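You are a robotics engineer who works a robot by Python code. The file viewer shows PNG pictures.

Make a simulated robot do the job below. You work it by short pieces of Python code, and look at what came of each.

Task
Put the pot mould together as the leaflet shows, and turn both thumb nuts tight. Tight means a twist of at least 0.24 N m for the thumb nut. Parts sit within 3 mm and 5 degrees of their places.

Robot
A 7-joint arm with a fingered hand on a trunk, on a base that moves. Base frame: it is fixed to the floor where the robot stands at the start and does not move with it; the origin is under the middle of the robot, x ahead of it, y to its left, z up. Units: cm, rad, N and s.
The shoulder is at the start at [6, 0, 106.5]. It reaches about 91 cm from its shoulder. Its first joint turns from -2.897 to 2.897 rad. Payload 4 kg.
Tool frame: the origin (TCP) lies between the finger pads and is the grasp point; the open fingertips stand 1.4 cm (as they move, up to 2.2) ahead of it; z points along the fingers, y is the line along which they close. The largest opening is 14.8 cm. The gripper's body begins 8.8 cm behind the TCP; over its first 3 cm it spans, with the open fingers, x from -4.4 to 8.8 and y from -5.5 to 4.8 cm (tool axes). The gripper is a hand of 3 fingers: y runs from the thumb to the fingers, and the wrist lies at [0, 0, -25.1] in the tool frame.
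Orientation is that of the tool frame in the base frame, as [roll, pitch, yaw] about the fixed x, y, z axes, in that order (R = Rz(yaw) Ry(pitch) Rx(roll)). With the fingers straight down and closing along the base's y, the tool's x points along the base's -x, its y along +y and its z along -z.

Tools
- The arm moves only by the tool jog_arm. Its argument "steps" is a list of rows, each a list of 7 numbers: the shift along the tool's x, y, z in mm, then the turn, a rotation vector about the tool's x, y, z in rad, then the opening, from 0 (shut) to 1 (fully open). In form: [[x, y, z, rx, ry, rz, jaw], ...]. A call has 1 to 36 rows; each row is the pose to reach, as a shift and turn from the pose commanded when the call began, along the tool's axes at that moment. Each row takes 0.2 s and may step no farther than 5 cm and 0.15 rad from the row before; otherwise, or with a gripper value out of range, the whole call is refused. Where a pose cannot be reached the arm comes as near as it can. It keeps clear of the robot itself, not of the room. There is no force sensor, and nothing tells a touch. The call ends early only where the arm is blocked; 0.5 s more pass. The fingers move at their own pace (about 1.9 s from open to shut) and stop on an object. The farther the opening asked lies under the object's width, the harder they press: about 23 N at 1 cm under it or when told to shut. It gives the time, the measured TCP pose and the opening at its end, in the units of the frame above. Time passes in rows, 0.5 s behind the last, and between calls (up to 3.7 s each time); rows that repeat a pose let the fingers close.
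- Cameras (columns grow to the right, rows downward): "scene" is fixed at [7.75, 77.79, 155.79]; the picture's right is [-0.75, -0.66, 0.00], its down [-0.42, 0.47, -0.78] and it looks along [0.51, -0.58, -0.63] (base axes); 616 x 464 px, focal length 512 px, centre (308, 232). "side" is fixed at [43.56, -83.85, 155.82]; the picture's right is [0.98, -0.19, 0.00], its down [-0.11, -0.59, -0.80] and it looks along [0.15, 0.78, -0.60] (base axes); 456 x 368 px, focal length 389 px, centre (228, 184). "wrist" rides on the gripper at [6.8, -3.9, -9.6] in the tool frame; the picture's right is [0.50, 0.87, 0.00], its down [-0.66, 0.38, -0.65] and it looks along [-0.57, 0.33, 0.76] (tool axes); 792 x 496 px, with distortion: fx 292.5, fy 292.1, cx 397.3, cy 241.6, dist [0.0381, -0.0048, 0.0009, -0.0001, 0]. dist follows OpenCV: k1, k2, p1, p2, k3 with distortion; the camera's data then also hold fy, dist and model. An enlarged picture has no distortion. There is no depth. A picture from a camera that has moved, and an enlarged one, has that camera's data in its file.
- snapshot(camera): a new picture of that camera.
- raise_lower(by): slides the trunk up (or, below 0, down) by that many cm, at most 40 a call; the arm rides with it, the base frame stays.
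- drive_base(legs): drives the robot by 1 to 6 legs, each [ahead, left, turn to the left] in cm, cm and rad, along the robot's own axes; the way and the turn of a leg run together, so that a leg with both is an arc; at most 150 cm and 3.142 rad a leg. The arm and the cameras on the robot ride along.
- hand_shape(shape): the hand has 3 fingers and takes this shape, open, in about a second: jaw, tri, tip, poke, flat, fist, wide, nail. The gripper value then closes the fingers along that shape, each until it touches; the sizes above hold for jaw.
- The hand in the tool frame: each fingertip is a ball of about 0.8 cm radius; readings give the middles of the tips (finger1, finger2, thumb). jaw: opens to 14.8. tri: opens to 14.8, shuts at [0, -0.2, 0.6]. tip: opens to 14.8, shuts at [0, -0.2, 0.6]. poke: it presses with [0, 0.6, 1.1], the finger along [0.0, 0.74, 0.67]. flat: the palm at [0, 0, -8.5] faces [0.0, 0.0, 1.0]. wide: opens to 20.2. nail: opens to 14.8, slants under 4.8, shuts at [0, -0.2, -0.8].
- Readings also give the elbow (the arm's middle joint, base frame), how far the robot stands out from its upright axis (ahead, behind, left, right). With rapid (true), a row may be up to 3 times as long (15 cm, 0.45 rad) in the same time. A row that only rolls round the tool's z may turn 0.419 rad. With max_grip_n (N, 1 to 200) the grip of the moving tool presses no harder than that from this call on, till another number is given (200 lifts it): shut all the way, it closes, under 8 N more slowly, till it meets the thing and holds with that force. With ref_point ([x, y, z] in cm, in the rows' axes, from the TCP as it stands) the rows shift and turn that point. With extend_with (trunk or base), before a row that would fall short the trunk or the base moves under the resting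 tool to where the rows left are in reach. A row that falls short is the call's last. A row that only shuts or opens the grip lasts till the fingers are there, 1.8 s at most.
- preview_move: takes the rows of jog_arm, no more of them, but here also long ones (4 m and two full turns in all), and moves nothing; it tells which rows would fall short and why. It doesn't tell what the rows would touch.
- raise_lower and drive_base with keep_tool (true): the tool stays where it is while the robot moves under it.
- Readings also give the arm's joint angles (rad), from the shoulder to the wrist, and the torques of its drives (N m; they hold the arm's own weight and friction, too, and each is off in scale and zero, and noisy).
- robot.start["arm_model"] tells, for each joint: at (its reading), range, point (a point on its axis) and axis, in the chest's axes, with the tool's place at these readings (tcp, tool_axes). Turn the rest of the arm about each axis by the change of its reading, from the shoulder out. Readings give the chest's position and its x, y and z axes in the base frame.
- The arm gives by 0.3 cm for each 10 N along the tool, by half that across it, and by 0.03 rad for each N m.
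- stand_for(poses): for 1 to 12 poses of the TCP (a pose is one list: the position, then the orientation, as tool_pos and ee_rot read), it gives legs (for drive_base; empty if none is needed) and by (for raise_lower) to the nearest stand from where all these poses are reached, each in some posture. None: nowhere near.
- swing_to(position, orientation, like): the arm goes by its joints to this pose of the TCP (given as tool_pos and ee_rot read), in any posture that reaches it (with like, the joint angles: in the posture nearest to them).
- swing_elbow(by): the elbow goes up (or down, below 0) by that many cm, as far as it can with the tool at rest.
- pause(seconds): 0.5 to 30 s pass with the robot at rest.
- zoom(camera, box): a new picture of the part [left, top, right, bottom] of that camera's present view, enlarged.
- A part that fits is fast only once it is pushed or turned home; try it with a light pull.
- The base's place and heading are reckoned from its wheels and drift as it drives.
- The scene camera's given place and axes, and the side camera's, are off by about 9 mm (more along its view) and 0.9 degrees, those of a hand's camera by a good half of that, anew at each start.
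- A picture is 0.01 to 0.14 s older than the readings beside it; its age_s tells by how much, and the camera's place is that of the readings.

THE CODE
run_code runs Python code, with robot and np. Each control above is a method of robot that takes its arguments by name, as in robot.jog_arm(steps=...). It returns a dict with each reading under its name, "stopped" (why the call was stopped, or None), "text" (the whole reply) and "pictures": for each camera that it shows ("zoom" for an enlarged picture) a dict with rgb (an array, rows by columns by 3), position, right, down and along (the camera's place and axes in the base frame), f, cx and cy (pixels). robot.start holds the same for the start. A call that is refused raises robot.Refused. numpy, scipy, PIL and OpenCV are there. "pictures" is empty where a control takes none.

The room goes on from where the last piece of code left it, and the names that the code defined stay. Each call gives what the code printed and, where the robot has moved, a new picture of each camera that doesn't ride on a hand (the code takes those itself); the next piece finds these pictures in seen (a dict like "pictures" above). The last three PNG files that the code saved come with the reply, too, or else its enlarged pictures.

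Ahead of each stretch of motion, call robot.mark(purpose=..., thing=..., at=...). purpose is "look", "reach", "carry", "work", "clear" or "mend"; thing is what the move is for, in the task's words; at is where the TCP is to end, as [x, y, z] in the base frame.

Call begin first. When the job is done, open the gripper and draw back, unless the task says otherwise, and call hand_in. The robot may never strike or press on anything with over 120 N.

Request:
begin()

```text
The code runs in /workdir/runs/start0.
time_s: 0.0
tool_pos: [44.33, -14.83, 118.14]
ee_rot: [3.141, -0.001, -3.141]
grip_width: 14.78
shape: jaw
fingertips: [[7.07, 4.07, 0.56], [-7.09, 4.04, 0.68], [-0.03, -8.15, 0.63]]
joint angles: [-0.016, 0.169, -0.457, 1.407, 0.075, 1.581, -2.007]
joint torques: [-0.22, -7.49, -1.59, -5.6, 0.03, 0.03, -0.06]
elbow: [15.01, -1.72, 139.13]
trunk travel left (down, up): [-50.0, 9.0]
robot x, y, heading: [-0.22, 0.38, -0.003]
stands out: [52.6, 28.5, 33.2, 26.1]
chest position: [0.06, 0.09, 106.42]
chest axes: [[1.0, 0.0, 0.0], [0.0, 1.0, 0.0], [0.0, 0.0, 1.0]]
at 0 s; pictures: scene, side
```

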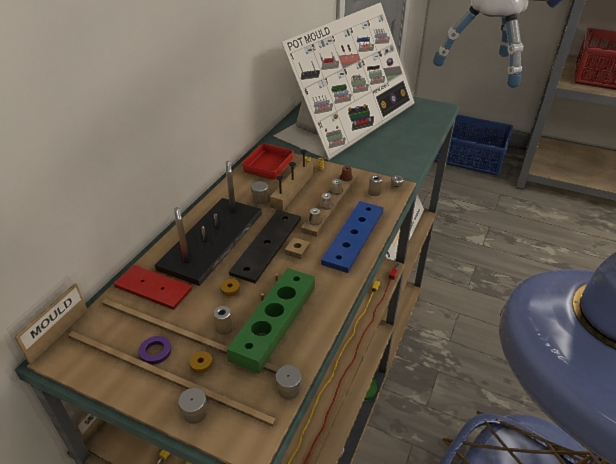

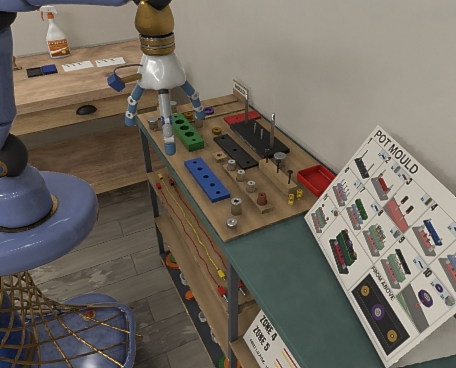

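```python
import json
from PIL import Image
print(robot.start.keys())
print(robot.start['arm_model'])
print(robot.start['text'])
def save(p,name):
    Image.fromarray(p['rgb']).save(name)
z=robot.zoom(camera='scene',box=[270,0,430,165]); print(z['text']); save(z['pictures']['zoom'],'a.png')
print({k:v for k,v in z['pictures']['zoom'].items() if k!='rgb'})
z=robot.zoom(camera='side',box=[296,115,456,368]); save(z['pictures']['zoom'],'b.png')
w=robot.snapshot(camera='wrist'); save(w['pictures']['wrist'],'c.png')
print({k:v for k,v in w['pictures']['wrist'].items() if k!='rgb'})
```

```text
dict_keys(['stopped', 'text', 'time_s', 'tool_pos', 'ee_rot', 'grip_width', 'shape', 'fingertips', 'joint angles', 'joint torques', 'elbow', 'trunk travel left (down, up)', 'robot x, y, heading', 'stands out', 'chest position', 'chest axes', 'pictures', 'arm_model'])
{'at': [-0.01553, 0.17, -0.4578, 1.40656, 0.07453, 1.58197, -2.00678], 'range': [[-2.86234, 2.86234], [-1.46608, 2.05949], [-2.56563, 2.56563], [0.03491, 2.56563], [-2.86234, 2.86234], [-2.00713, 2.00713], [-3.00197, 3.00197]], 'point': [[6.0, 0.0, -16.17], [6.0, 0.0, 0.02], [7.7, 0.02, 9.97], [14.94, -1.48, 32.64], [24.4, -5.58, 36.4], [44.34, -14.86, 36.65], [44.34, -14.86, 29.65]], 'axis': [[0.0, 0.0, -1.0], [-0.0156, 0.9999, 0.0], [0.1691, 0.0026, 0.9856], [0.4215, 0.9037, -0.0747], [0.9066, -0.4219, 0.0115], [0.4219, 0.9066, -0.0003], [0.0002, -0.0004, -1.0]], 'slides': [False, False, False, False, False, False, False], 'tcp': [44.34, -14.87, 11.59], 'tool_axes': [[-1.0, -0.0005, -0.0002], [-0.0005, 1.0, -0.0004], [0.0002, -0.0004, -1.0]]}
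time_s: 0.0
tool_pos: [44.33, -14.83, 118.14]
ee_rot: [3.141, -0.001, -3.141]
grip_width: 14.78
shape: jaw
fingertips: [[7.07, 4.07, 0.56], [-7.09, 4.04, 0.68], [-0.03, -8.15, 0.63]]
joint angles: [-0.016, 0.169, -0.457, 1.407, 0.075, 1.581, -2.007]
joint torques: [-0.22, -7.49, -1.59, -5.6, 0.03, 0.03, -0.06]
elbow: [15.01, -1.72, 139.13]
trunk travel left (down, up): [-50.0, 9.0]
robot x, y, heading: [-0.22, 0.38, -0.003]
stands out: [52.6, 28.5, 33.2, 26.1]
chest position: [0.06, 0.09, 106.42]
chest axes: [[1.0, 0.0, 0.0], [0.0, 1.0, 0.0], [0.0, 0.0, 1.0]]
2.81 times; it has an f, cx and cy of its own
{'position': array([  7.75,  77.79, 155.79]), 'right': array([-0.7513, -0.6599,  0.    ]), 'down': array([-0.4157,  0.4732, -0.7767]), 'along': array([ 0.5126, -0.5835, -0.6299]), 'f': 1440.6, 'cx': 189.9, 'cy': 652.4, 'age_s': 0.019}
{'position': array([ 37.5 , -18.71, 127.81]), 'right': array([-0.5015,  0.8651, -0.002 ]), 'down': array([0.6535, 0.3803, 0.6544]), 'along': array([ 0.567 ,  0.3269, -0.7561]), 'f': 292.5, 'cx': 397.3, 'cy': 241.6, 'fy': 292.1, 'dist': array([ 0.0381, -0.0048,  0.0009, -0.0001,  0.    ]), 'model': 'radial', 'age_s': 0.03}
at 0 s; pictures: a.png, b.png, c.png
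```

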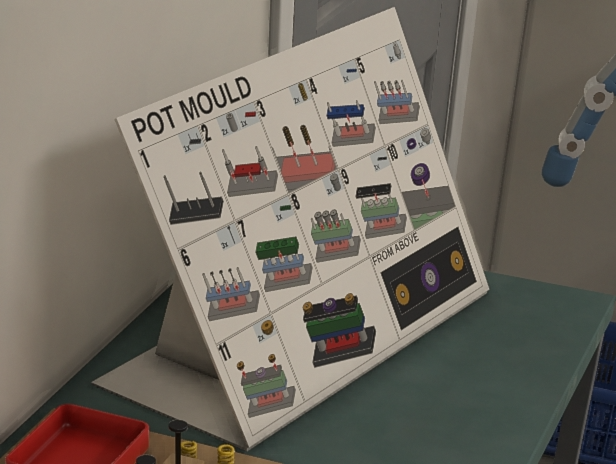

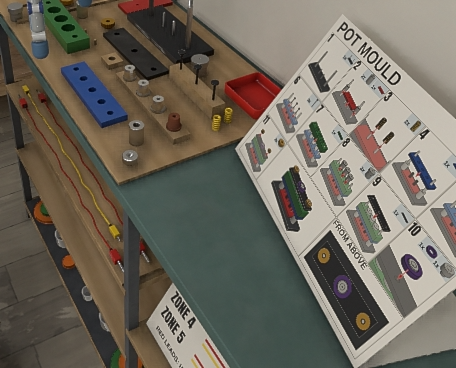

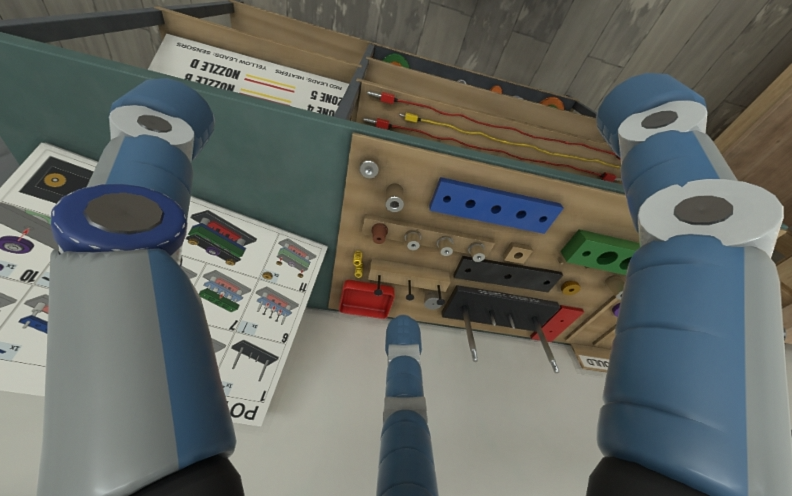

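```python
def zoom(cam,box,name=None,up=1):
    z=robot.zoom(camera=cam,box=[int(round(b)) for b in box]); p=z['pictures']['zoom']
    if name:
        im=Image.fromarray(p['rgb'])
        if up!=1: im=im.resize((int(im.width*up),int(im.height*up)),Image.LANCZOS)
        im.save(name)
    return p
zoom('scene',[288,30,368,90],'a.png',2)
zoom('scene',[345,12,425,72],'b.png',2)
zoom('scene',[300,68,380,128],'c.png',2)
```

```text
at 0 s; pictures: a.png, b.png, c.png
```

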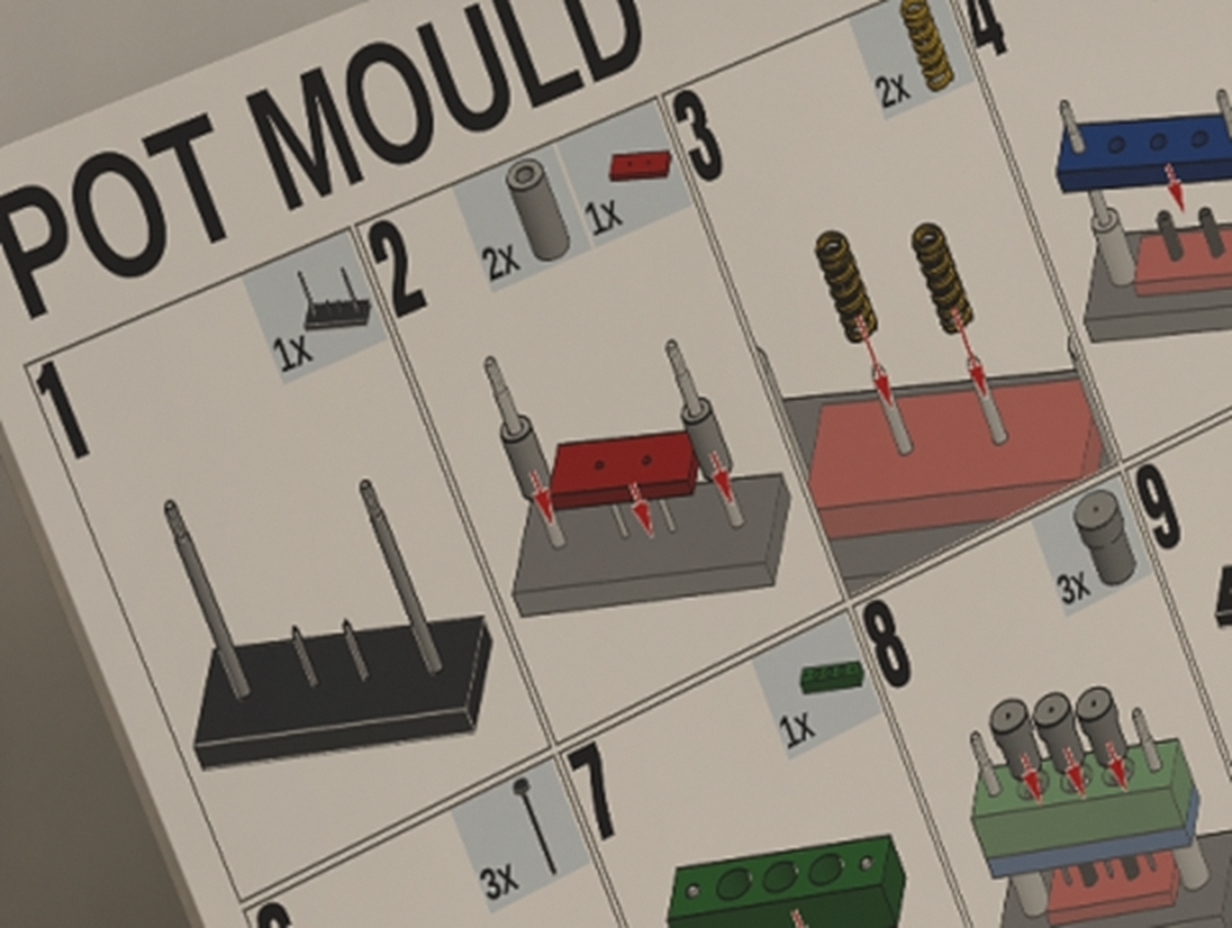

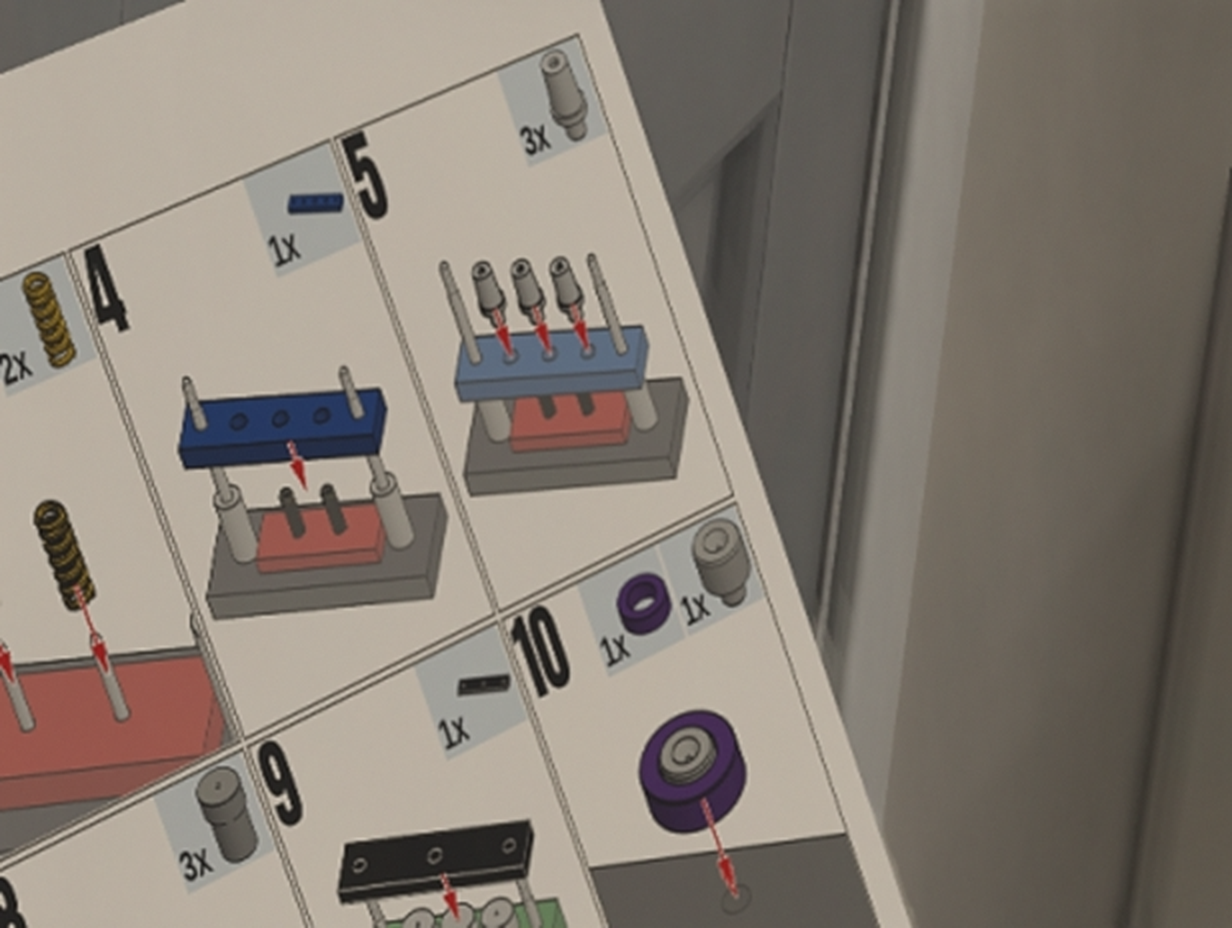

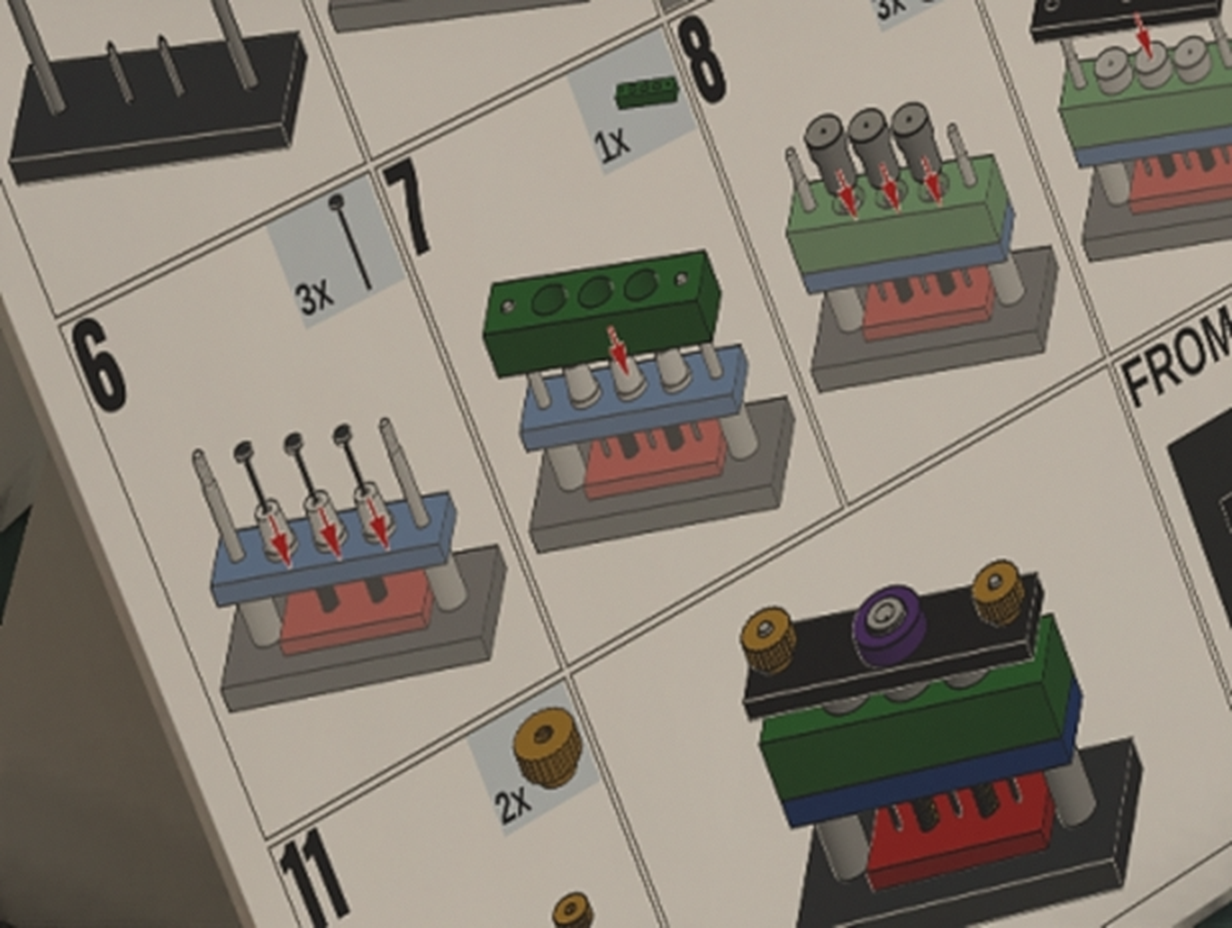

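```python
zoom('scene',[345,55,425,115],'a.png',2)
zoom('scene',[310,98,390,158],'b.png',2)
zoom('side',[345,255,445,345],'c.png',2)
```

```text
at 0 s; pictures: a.png, b.png, c.png
```

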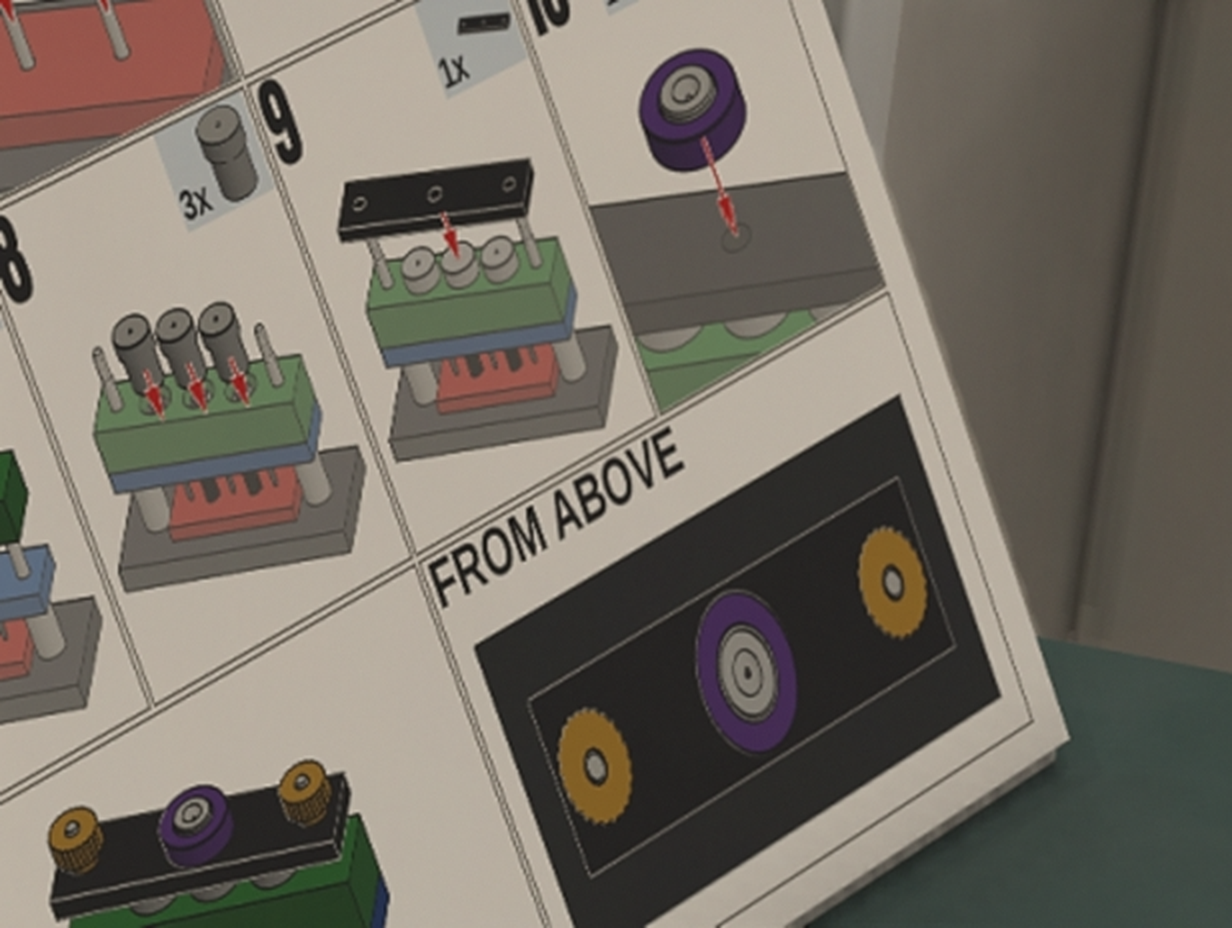

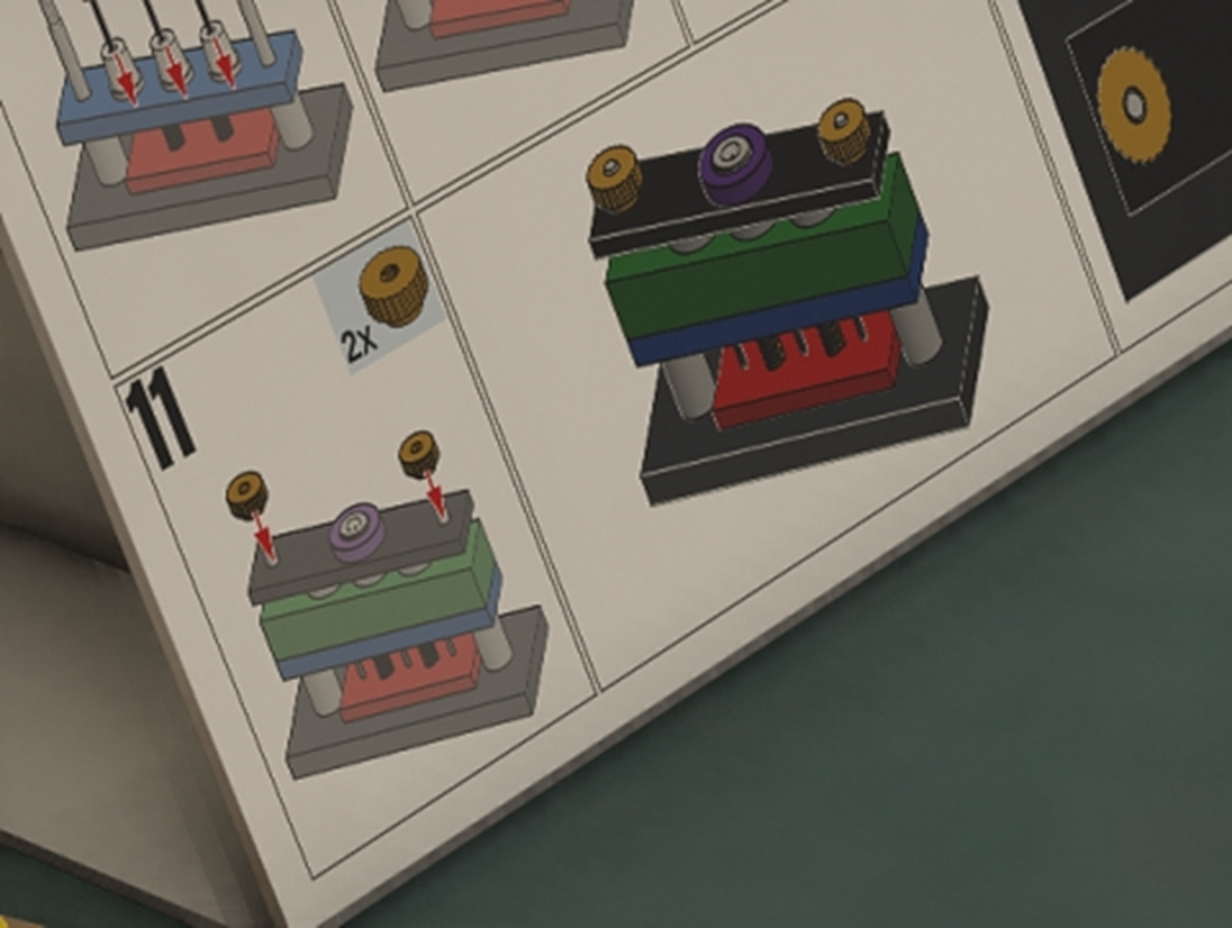

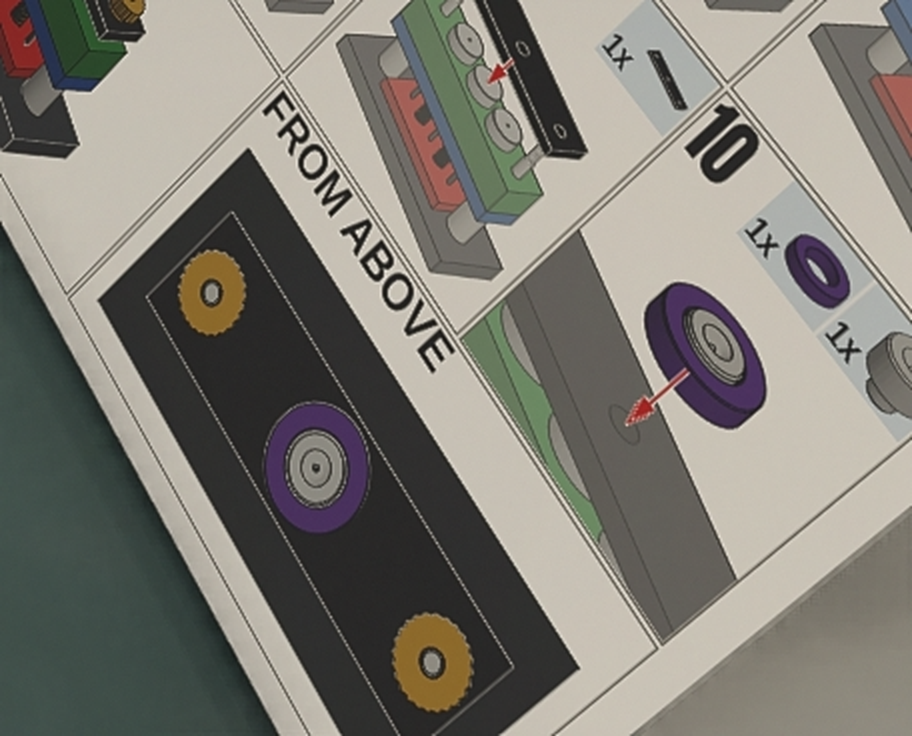

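```python
zoom('scene',[235,135,415,270],'a.png',2)
zoom('scene',[110,150,310,310],'b.png',2)
zoom('scene',[110,265,330,430],'c.png',2)
```

```text
at 0 s; pictures: a.png, b.png, c.png
```

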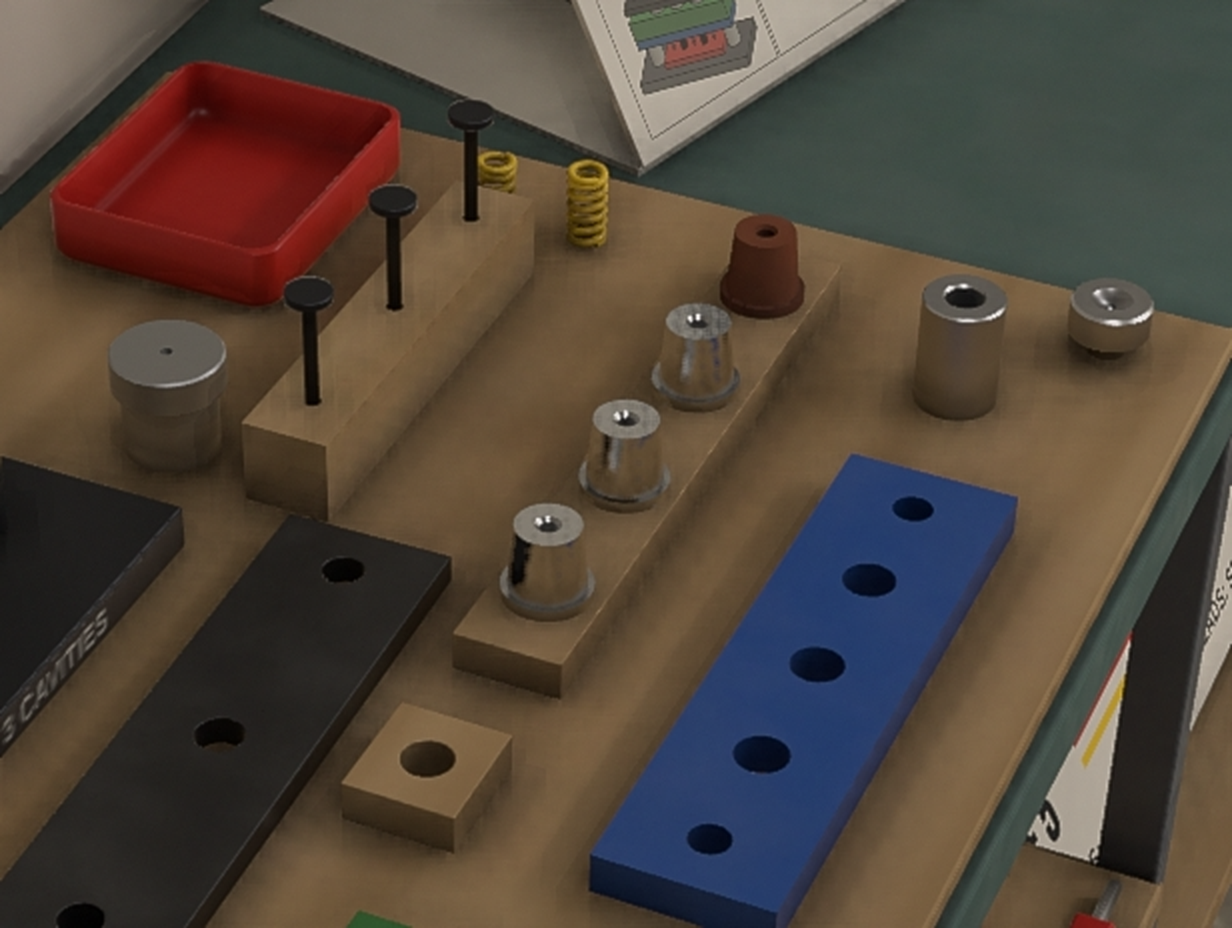

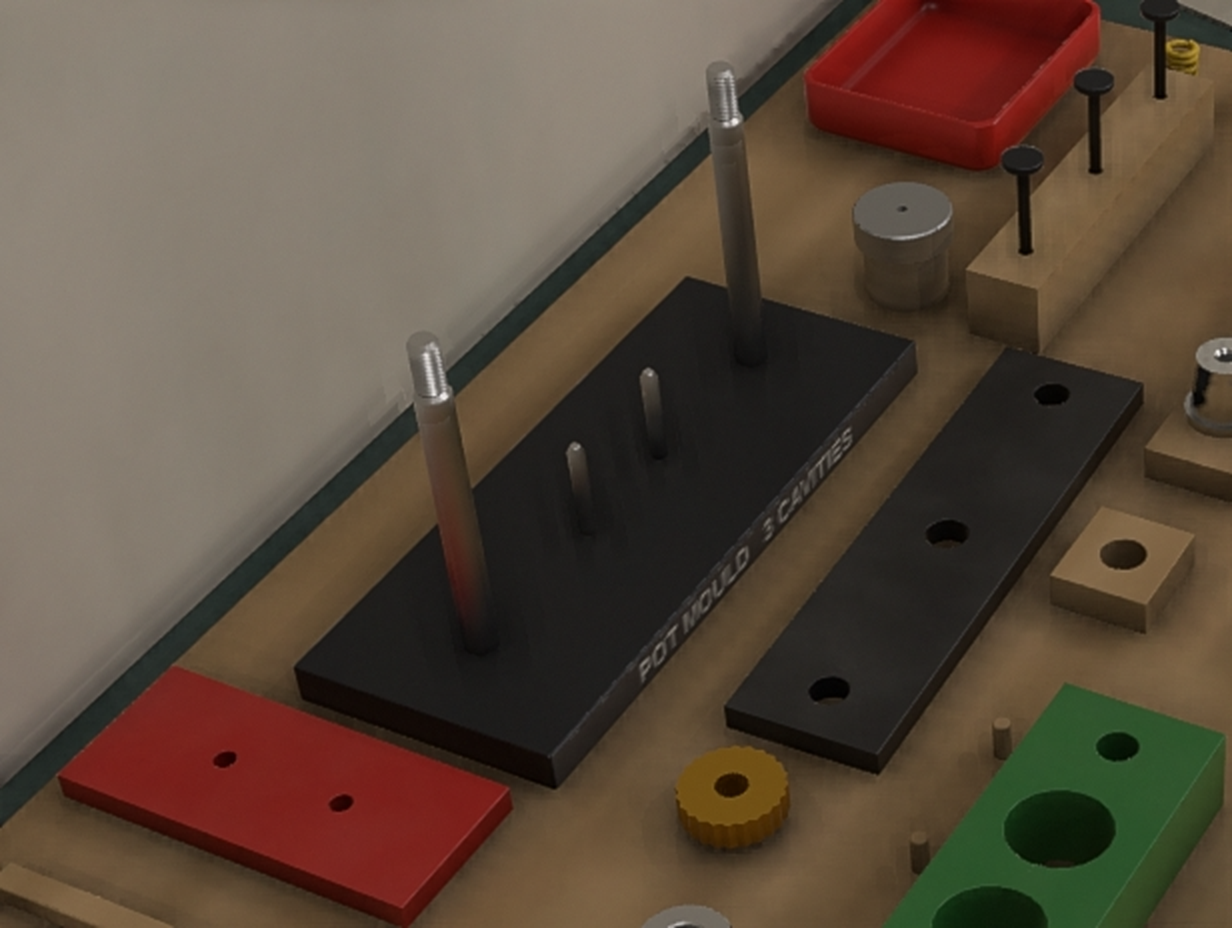

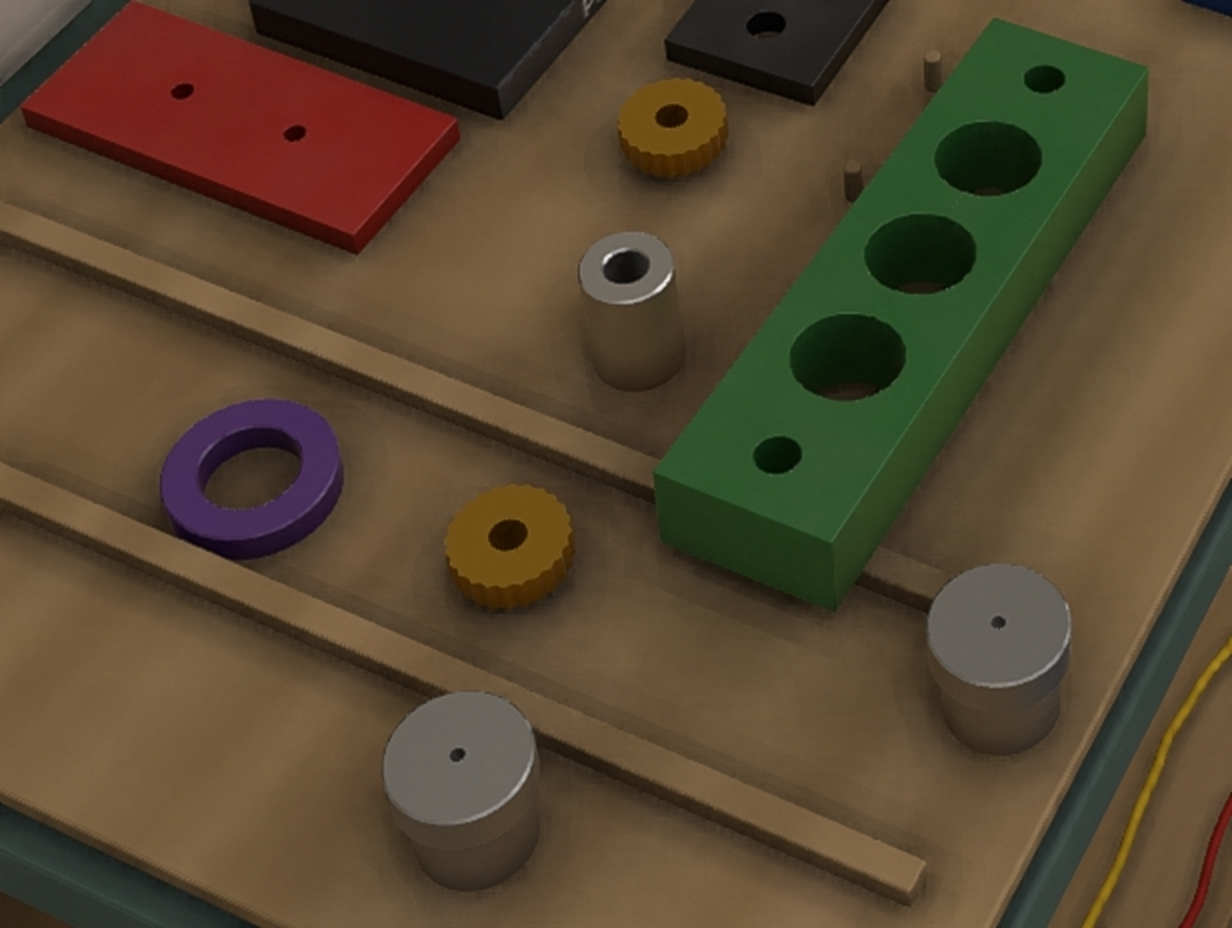

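```python
zoom('side',[180,140,340,245],'a.png',2.5)
zoom('side',[140,75,300,180],'b.png',2.5)
zoom('wrist',[330,130,630,380],'c.png',1.5)
```

```text
at 0 s; pictures: a.png, b.png, c.png
```

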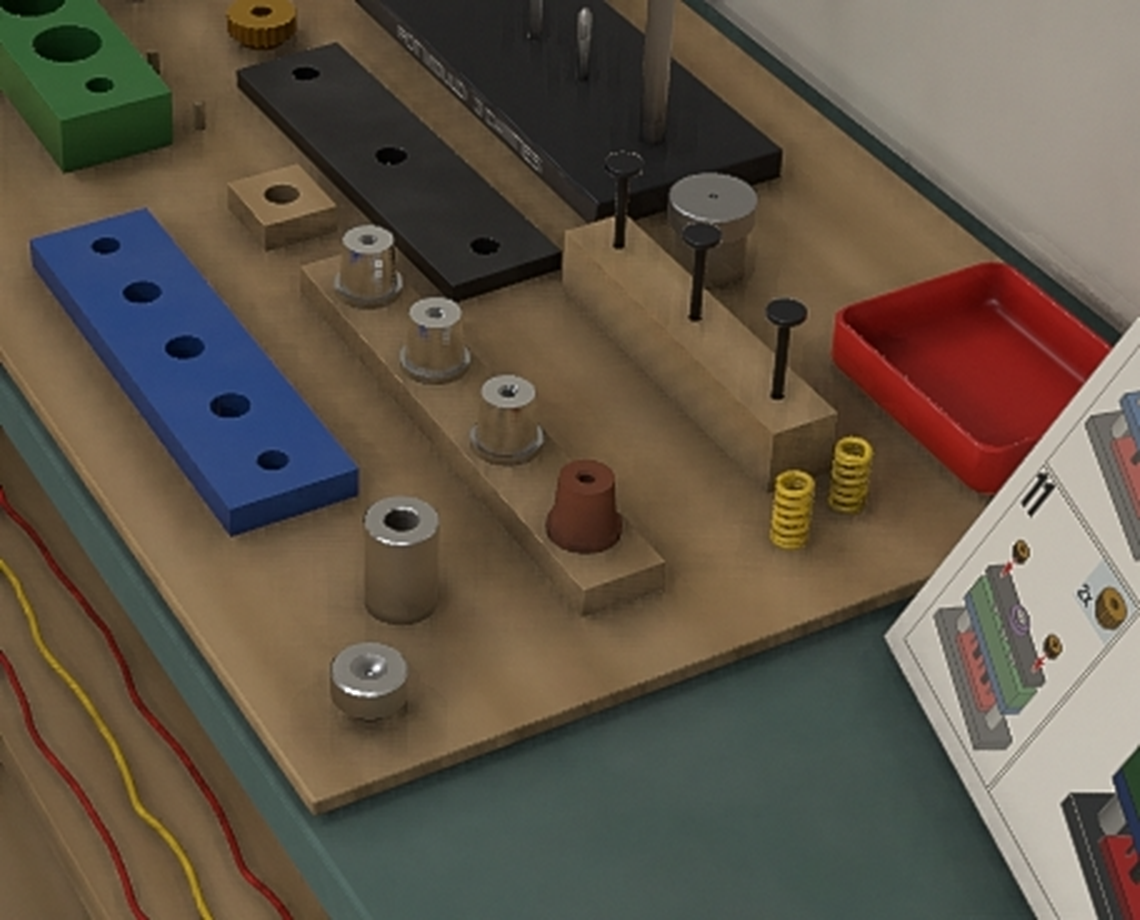

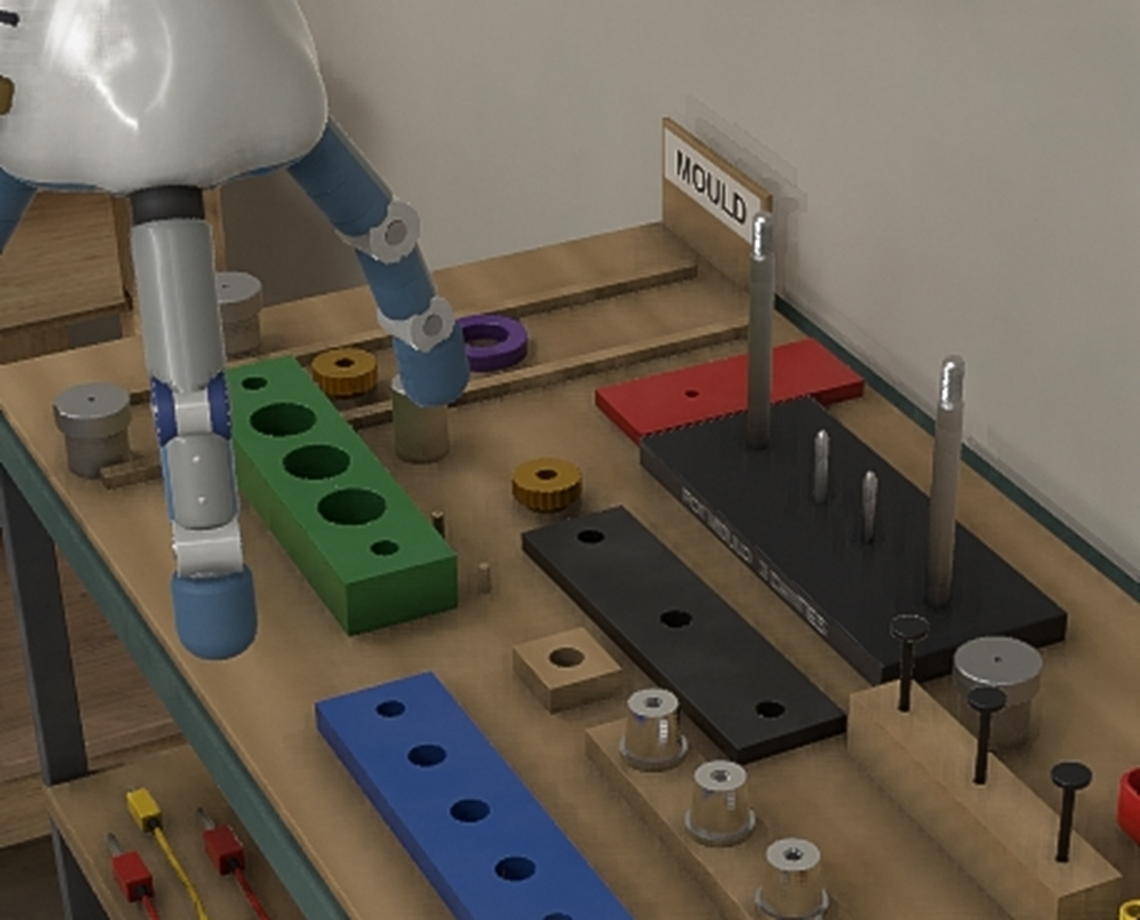

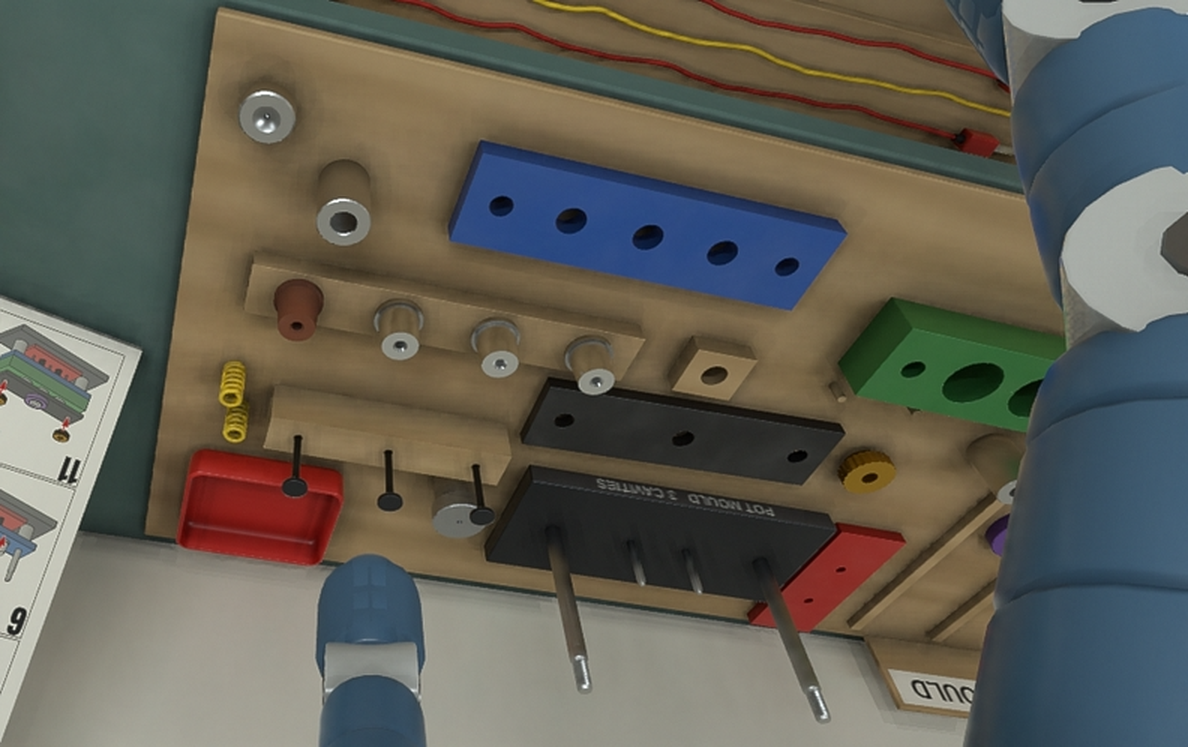

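```python
import time, cv2, os, scipy
print(os.getcwd(), cv2.__version__, scipy.__version__, os.cpu_count())
t=time.time()
p=zoom('scene',[200,200,303,277]); print({k:v for k,v in p.items() if k!='rgb'},p['rgb'].shape,time.time()-t)
p=zoom('scene',[200,200,308,281]); print({k:v for k,v in p.items() if k!='rgb'},p['rgb'].shape,time.time()-t)
p=zoom('side',[200,200,276,261]); print({k:v for k,v in p.items() if k!='rgb'},p['rgb'].shape,time.time()-t)
p=zoom('wrist',[330,130,462,213]); print({k:v for k,v in p.items() if k!='rgb'},p['rgb'].shape,time.time()-t)
p=zoom('wrist',[30,30,162,113]); print({k:v for k,v in p.items() if k!='rgb'},p['rgb'].shape,time.time()-t)
print({k:v for k,v in robot.start['pictures']['scene'].items() if k!='rgb'})
print({k:v for k,v in robot.start['pictures']['side'].items() if k!='rgb'})
print([m for m in dir(robot) if not m.startswith('_')])
```

```text
/workdir/runs/start0 4.12.0 1.16.1 2
{'position': array([  7.75,  77.79, 155.79]), 'right': array([-0.7513, -0.6599,  0.    ]), 'down': array([-0.4157,  0.4732, -0.7767]), 'along': array([ 0.5126, -0.5835, -0.6299]), 'f': 3063.8, 'cx': 645.9, 'cy': 193.1, 'age_s': 0.019} (464, 616, 3) 0.8518819808959961
{'position': array([  7.75,  77.79, 155.79]), 'right': array([-0.7513, -0.6599,  0.    ]), 'down': array([-0.4157,  0.4732, -0.7767]), 'along': array([ 0.5126, -0.5835, -0.6299]), 'f': 2921.9, 'cx': 616.0, 'cy': 183.5, 'age_s': 0.019} (464, 616, 3) 1.4799165725708008
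{'position': array([ 43.56, -83.85, 155.82]), 'right': array([ 0.9818, -0.19  ,  0.    ]), 'down': array([-0.1144, -0.5912, -0.7983]), 'along': array([ 0.1517,  0.7838, -0.6022]), 'f': 2332.8, 'cx': 168.0, 'cy': -95.0, 'age_s': 0.04} (368, 456, 3) 1.88454008102417
{'position': array([ 37.5 , -18.71, 127.81]), 'right': array([-0.5015,  0.8651, -0.002 ]), 'down': array([0.6535, 0.3803, 0.6544]), 'along': array([ 0.567 ,  0.3269, -0.7561]), 'f': 1758.0, 'cx': 403.6, 'cy': 669.3, 'age_s': 0.03} (498, 792, 3) 2.7365994453430176
{'position': array([ 37.5 , -18.71, 127.81]), 'right': array([-0.5015,  0.8651, -0.002 ]), 'down': array([0.6535, 0.3803, 0.6544]), 'along': array([ 0.567 ,  0.3269, -0.7561]), 'f': 1781.4, 'cx': 2154.9, 'cy': 1248.6, 'age_s': 0.03} (498, 792, 3) 3.578993558883667
{'position': array([  7.75,  77.79, 155.79]), 'right': array([-0.7513, -0.6599,  0.    ]), 'down': array([-0.4157,  0.4732, -0.7767]), 'along': array([ 0.5126, -0.5835, -0.6299]), 'f': 512.3, 'cx': 308.0, 'cy': 232.0, 'age_s': 0.019}
{'position': array([ 43.56, -83.85, 155.82]), 'right': array([ 0.9818, -0.19  ,  0.    ]), 'down': array([-0.1144, -0.5912, -0.7983]), 'along': array([ 0.1517,  0.7838, -0.6022]), 'f': 388.8, 'cx': 228.0, 'cy': 184.0, 'age_s': 0.04}
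['Refused', 'start']
at 0 s; pictures: 019_zoom.png, 020_zoom.png, 021_zoom.png
```

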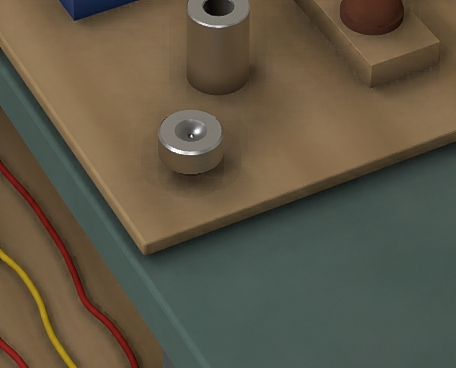

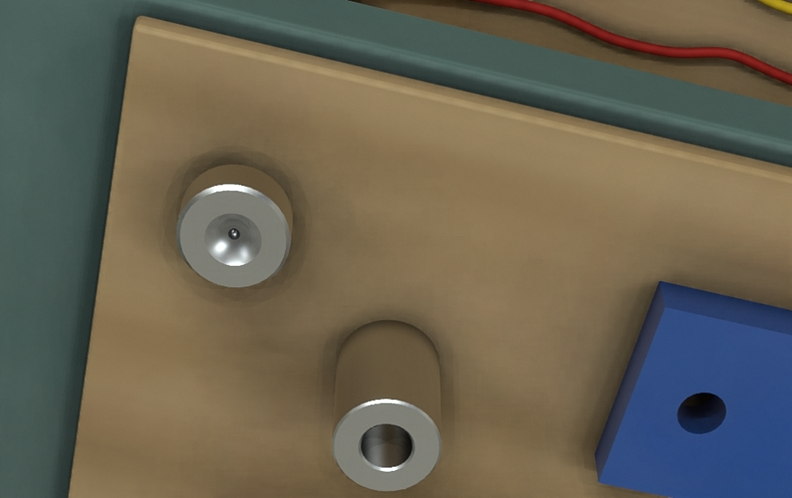

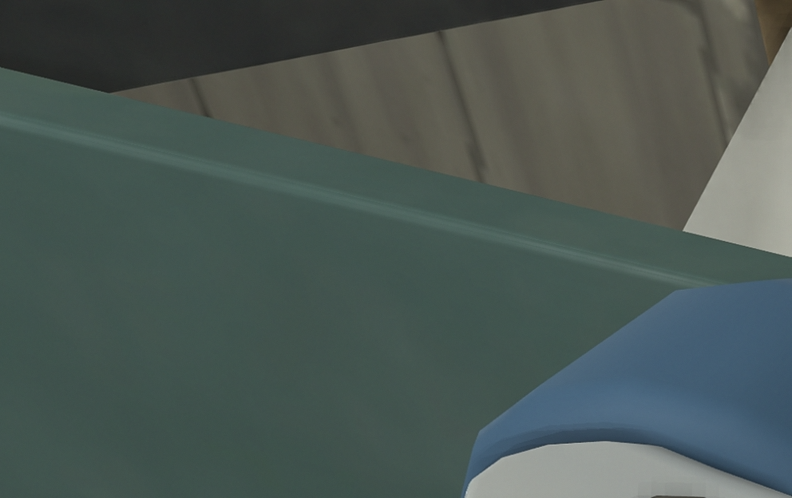

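```python
lib = r'''
import numpy as np, cv2, pickle, time
from PIL import Image, ImageDraw
from scipy.spatial.transform import Rotation as Rot
from scipy.optimize import least_squares
from scipy import ndimage as ndi
np.set_printoptions(precision=3,suppress=True,linewidth=160)
def orth(R):
    U,_,Vt=np.linalg.svd(R); return U@Vt
class View:
    # pinhole picture; pixel index coordinates (u=col index of pixel centre)
    def __init__(s,img,f,cx,cy,pos,R,cam,st=None):
        s.img=img; s.f=f; s.cx=cx; s.cy=cy; s.pos0=np.array(pos,float); s.R0=orth(np.array(R,float)); s.cam=cam; s.st=st
        s.pos=s.pos0.copy(); s.R=s.R0.copy(); s._g=None
    def proj(s,P,pos=None,R=None):
        pos=s.pos if pos is None else pos; R=s.R if R is None else R
        q=(np.asarray(P,float)-pos)@R
        return np.stack([s.f*q[...,0]/q[...,2]+s.cx, s.f*q[...,1]/q[...,2]+s.cy],-1)
    def ray(s,uv):
        uv=np.asarray(uv,float)
        d=np.stack([(uv[...,0]-s.cx)/s.f,(uv[...,1]-s.cy)/s.f,np.ones(uv.shape[:-1])],-1)@s.R.T
        return d/np.linalg.norm(d,axis=-1,keepdims=True)
    def onz(s,uv,z):
        d=s.ray(uv); t=(z-s.pos[2])/d[...,2]
        return s.pos+d*t[...,None]
def camR(p): return np.stack([p['right'],p['down'],p['along']],1)
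def tri(obs):
    A=np.zeros((3,3)); b=np.zeros(3)
    for v,uv in obs:
        d=v.ray(uv); M=np.eye(3)-np.outer(d,d); A+=M; b+=M@v.pos
    P=np.linalg.solve(A,b)
    return P,[np.round(v.proj(P)-uv,1) for v,uv in obs]
SZ={'scene':(616,464,512.3,308.,232.),'side':(456,368,388.8,228.,184.),'wrist':(792,496,292.5,397.3,241.6)}
'''
open('lib1.py','w').write(lib); exec(lib)
def mosaic(cam,box,k=6.0,st=None):
    W,H,f0,cx0,cy0=SZ[cam]
    tw,th=int(round(W/k)),int(round(H/k))
    l,t,r,b=[int(round(x)) for x in box]
    l=max(l,0);t=max(t,0);r=min(r,W);b=min(b,H)
    def st_(a,b_,w,Wm):
        if b_-a<=w: 
            s=int(round((a+b_-w)/2)); return [min(max(s,0),Wm-w)]
        n=int(np.ceil((b_-a-w)/(w-6)))+1
        return [int(round(x)) for x in np.linspace(a,b_-w,n)]
    tiles=[]
    for y in st_(t,b,th,H):
        for x in st_(l,r,tw,W):
            tiles.append(robot.zoom(camera=cam,box=[x,y,x+tw,y+th])['pictures']['zoom'])
    F=f0*k
    x0=min((0-p['cx'])/p['f'] for p in tiles); x1=max((p['rgb'].shape[1]-p['cx'])/p['f'] for p in tiles)
    y0=min((0-p['cy'])/p['f'] for p in tiles); y1=max((p['rgb'].shape[0]-p['cy'])/p['f'] for p in tiles)
    CX=-x0*F-0.5; CY=-y0*F-0.5; Wm=int((x1-x0)*F); Hm=int((y1-y0)*F)
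    acc=np.zeros((Hm,Wm,3),np.float32); ws=np.zeros((Hm,Wm),np.float32)
    for p in tiles:
        s=F/p['f']; h,w=p['rgb'].shape[:2]
        M=np.array([[s,0,CX-s*(p['cx']-0.5)],[0,s,CY-s*(p['cy']-0.5)]])
        wy=np.minimum(np.arange(h)+0.3,h-0.7-np.arange(h)); wx=np.minimum(np.arange(w)+0.3,w-0.7-np.arange(w))
        wt=(np.minimum(wy[:,None],30)*np.minimum(wx[None,:],30)).astype(np.float32)
        a=cv2.warpAffine(p['rgb'],M,(Wm,Hm),flags=cv2.INTER_CUBIC,borderMode=cv2.BORDER_REPLICATE).astype(np.float32)
        ww=cv2.warpAffine(wt,M,(Wm,Hm),flags=cv2.INTER_LINEAR)
        acc+=a*ww[...,None]; ws+=ww
    img=np.clip(acc/np.maximum(ws,1e-6)[...,None],0,255).astype(np.uint8)
    p=tiles[0]
    return View(img,F,CX,CY,p['position'],camR(p),cam,st)
def state(r): return {k:r[k] for k in r if k not in('pictures','text','arm_model')}
ST=state(robot.start)
t=time.time()
S0=mosaic('scene',[10,130,430,450]); print(S0.img.shape,time.time()-t)
D0=mosaic('side',[105,75,345,250]); print(D0.img.shape,time.time()-t)
W0=mosaic('wrist',[325,125,640,385],st=ST); print(W0.img.shape,time.time()-t)
Image.fromarray(S0.img).save('S0.png');Image.fromarray(D0.img).save('D0.png');Image.fromarray(W0.img).save('W0.png')
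```

```text
(1923, 2519, 3) 31.414846897125244
(1052, 1440, 3) 40.632519006729126
(1552, 1869, 3) 56.70292687416077
at 0 s; pictures: D0.png, W0.png
```

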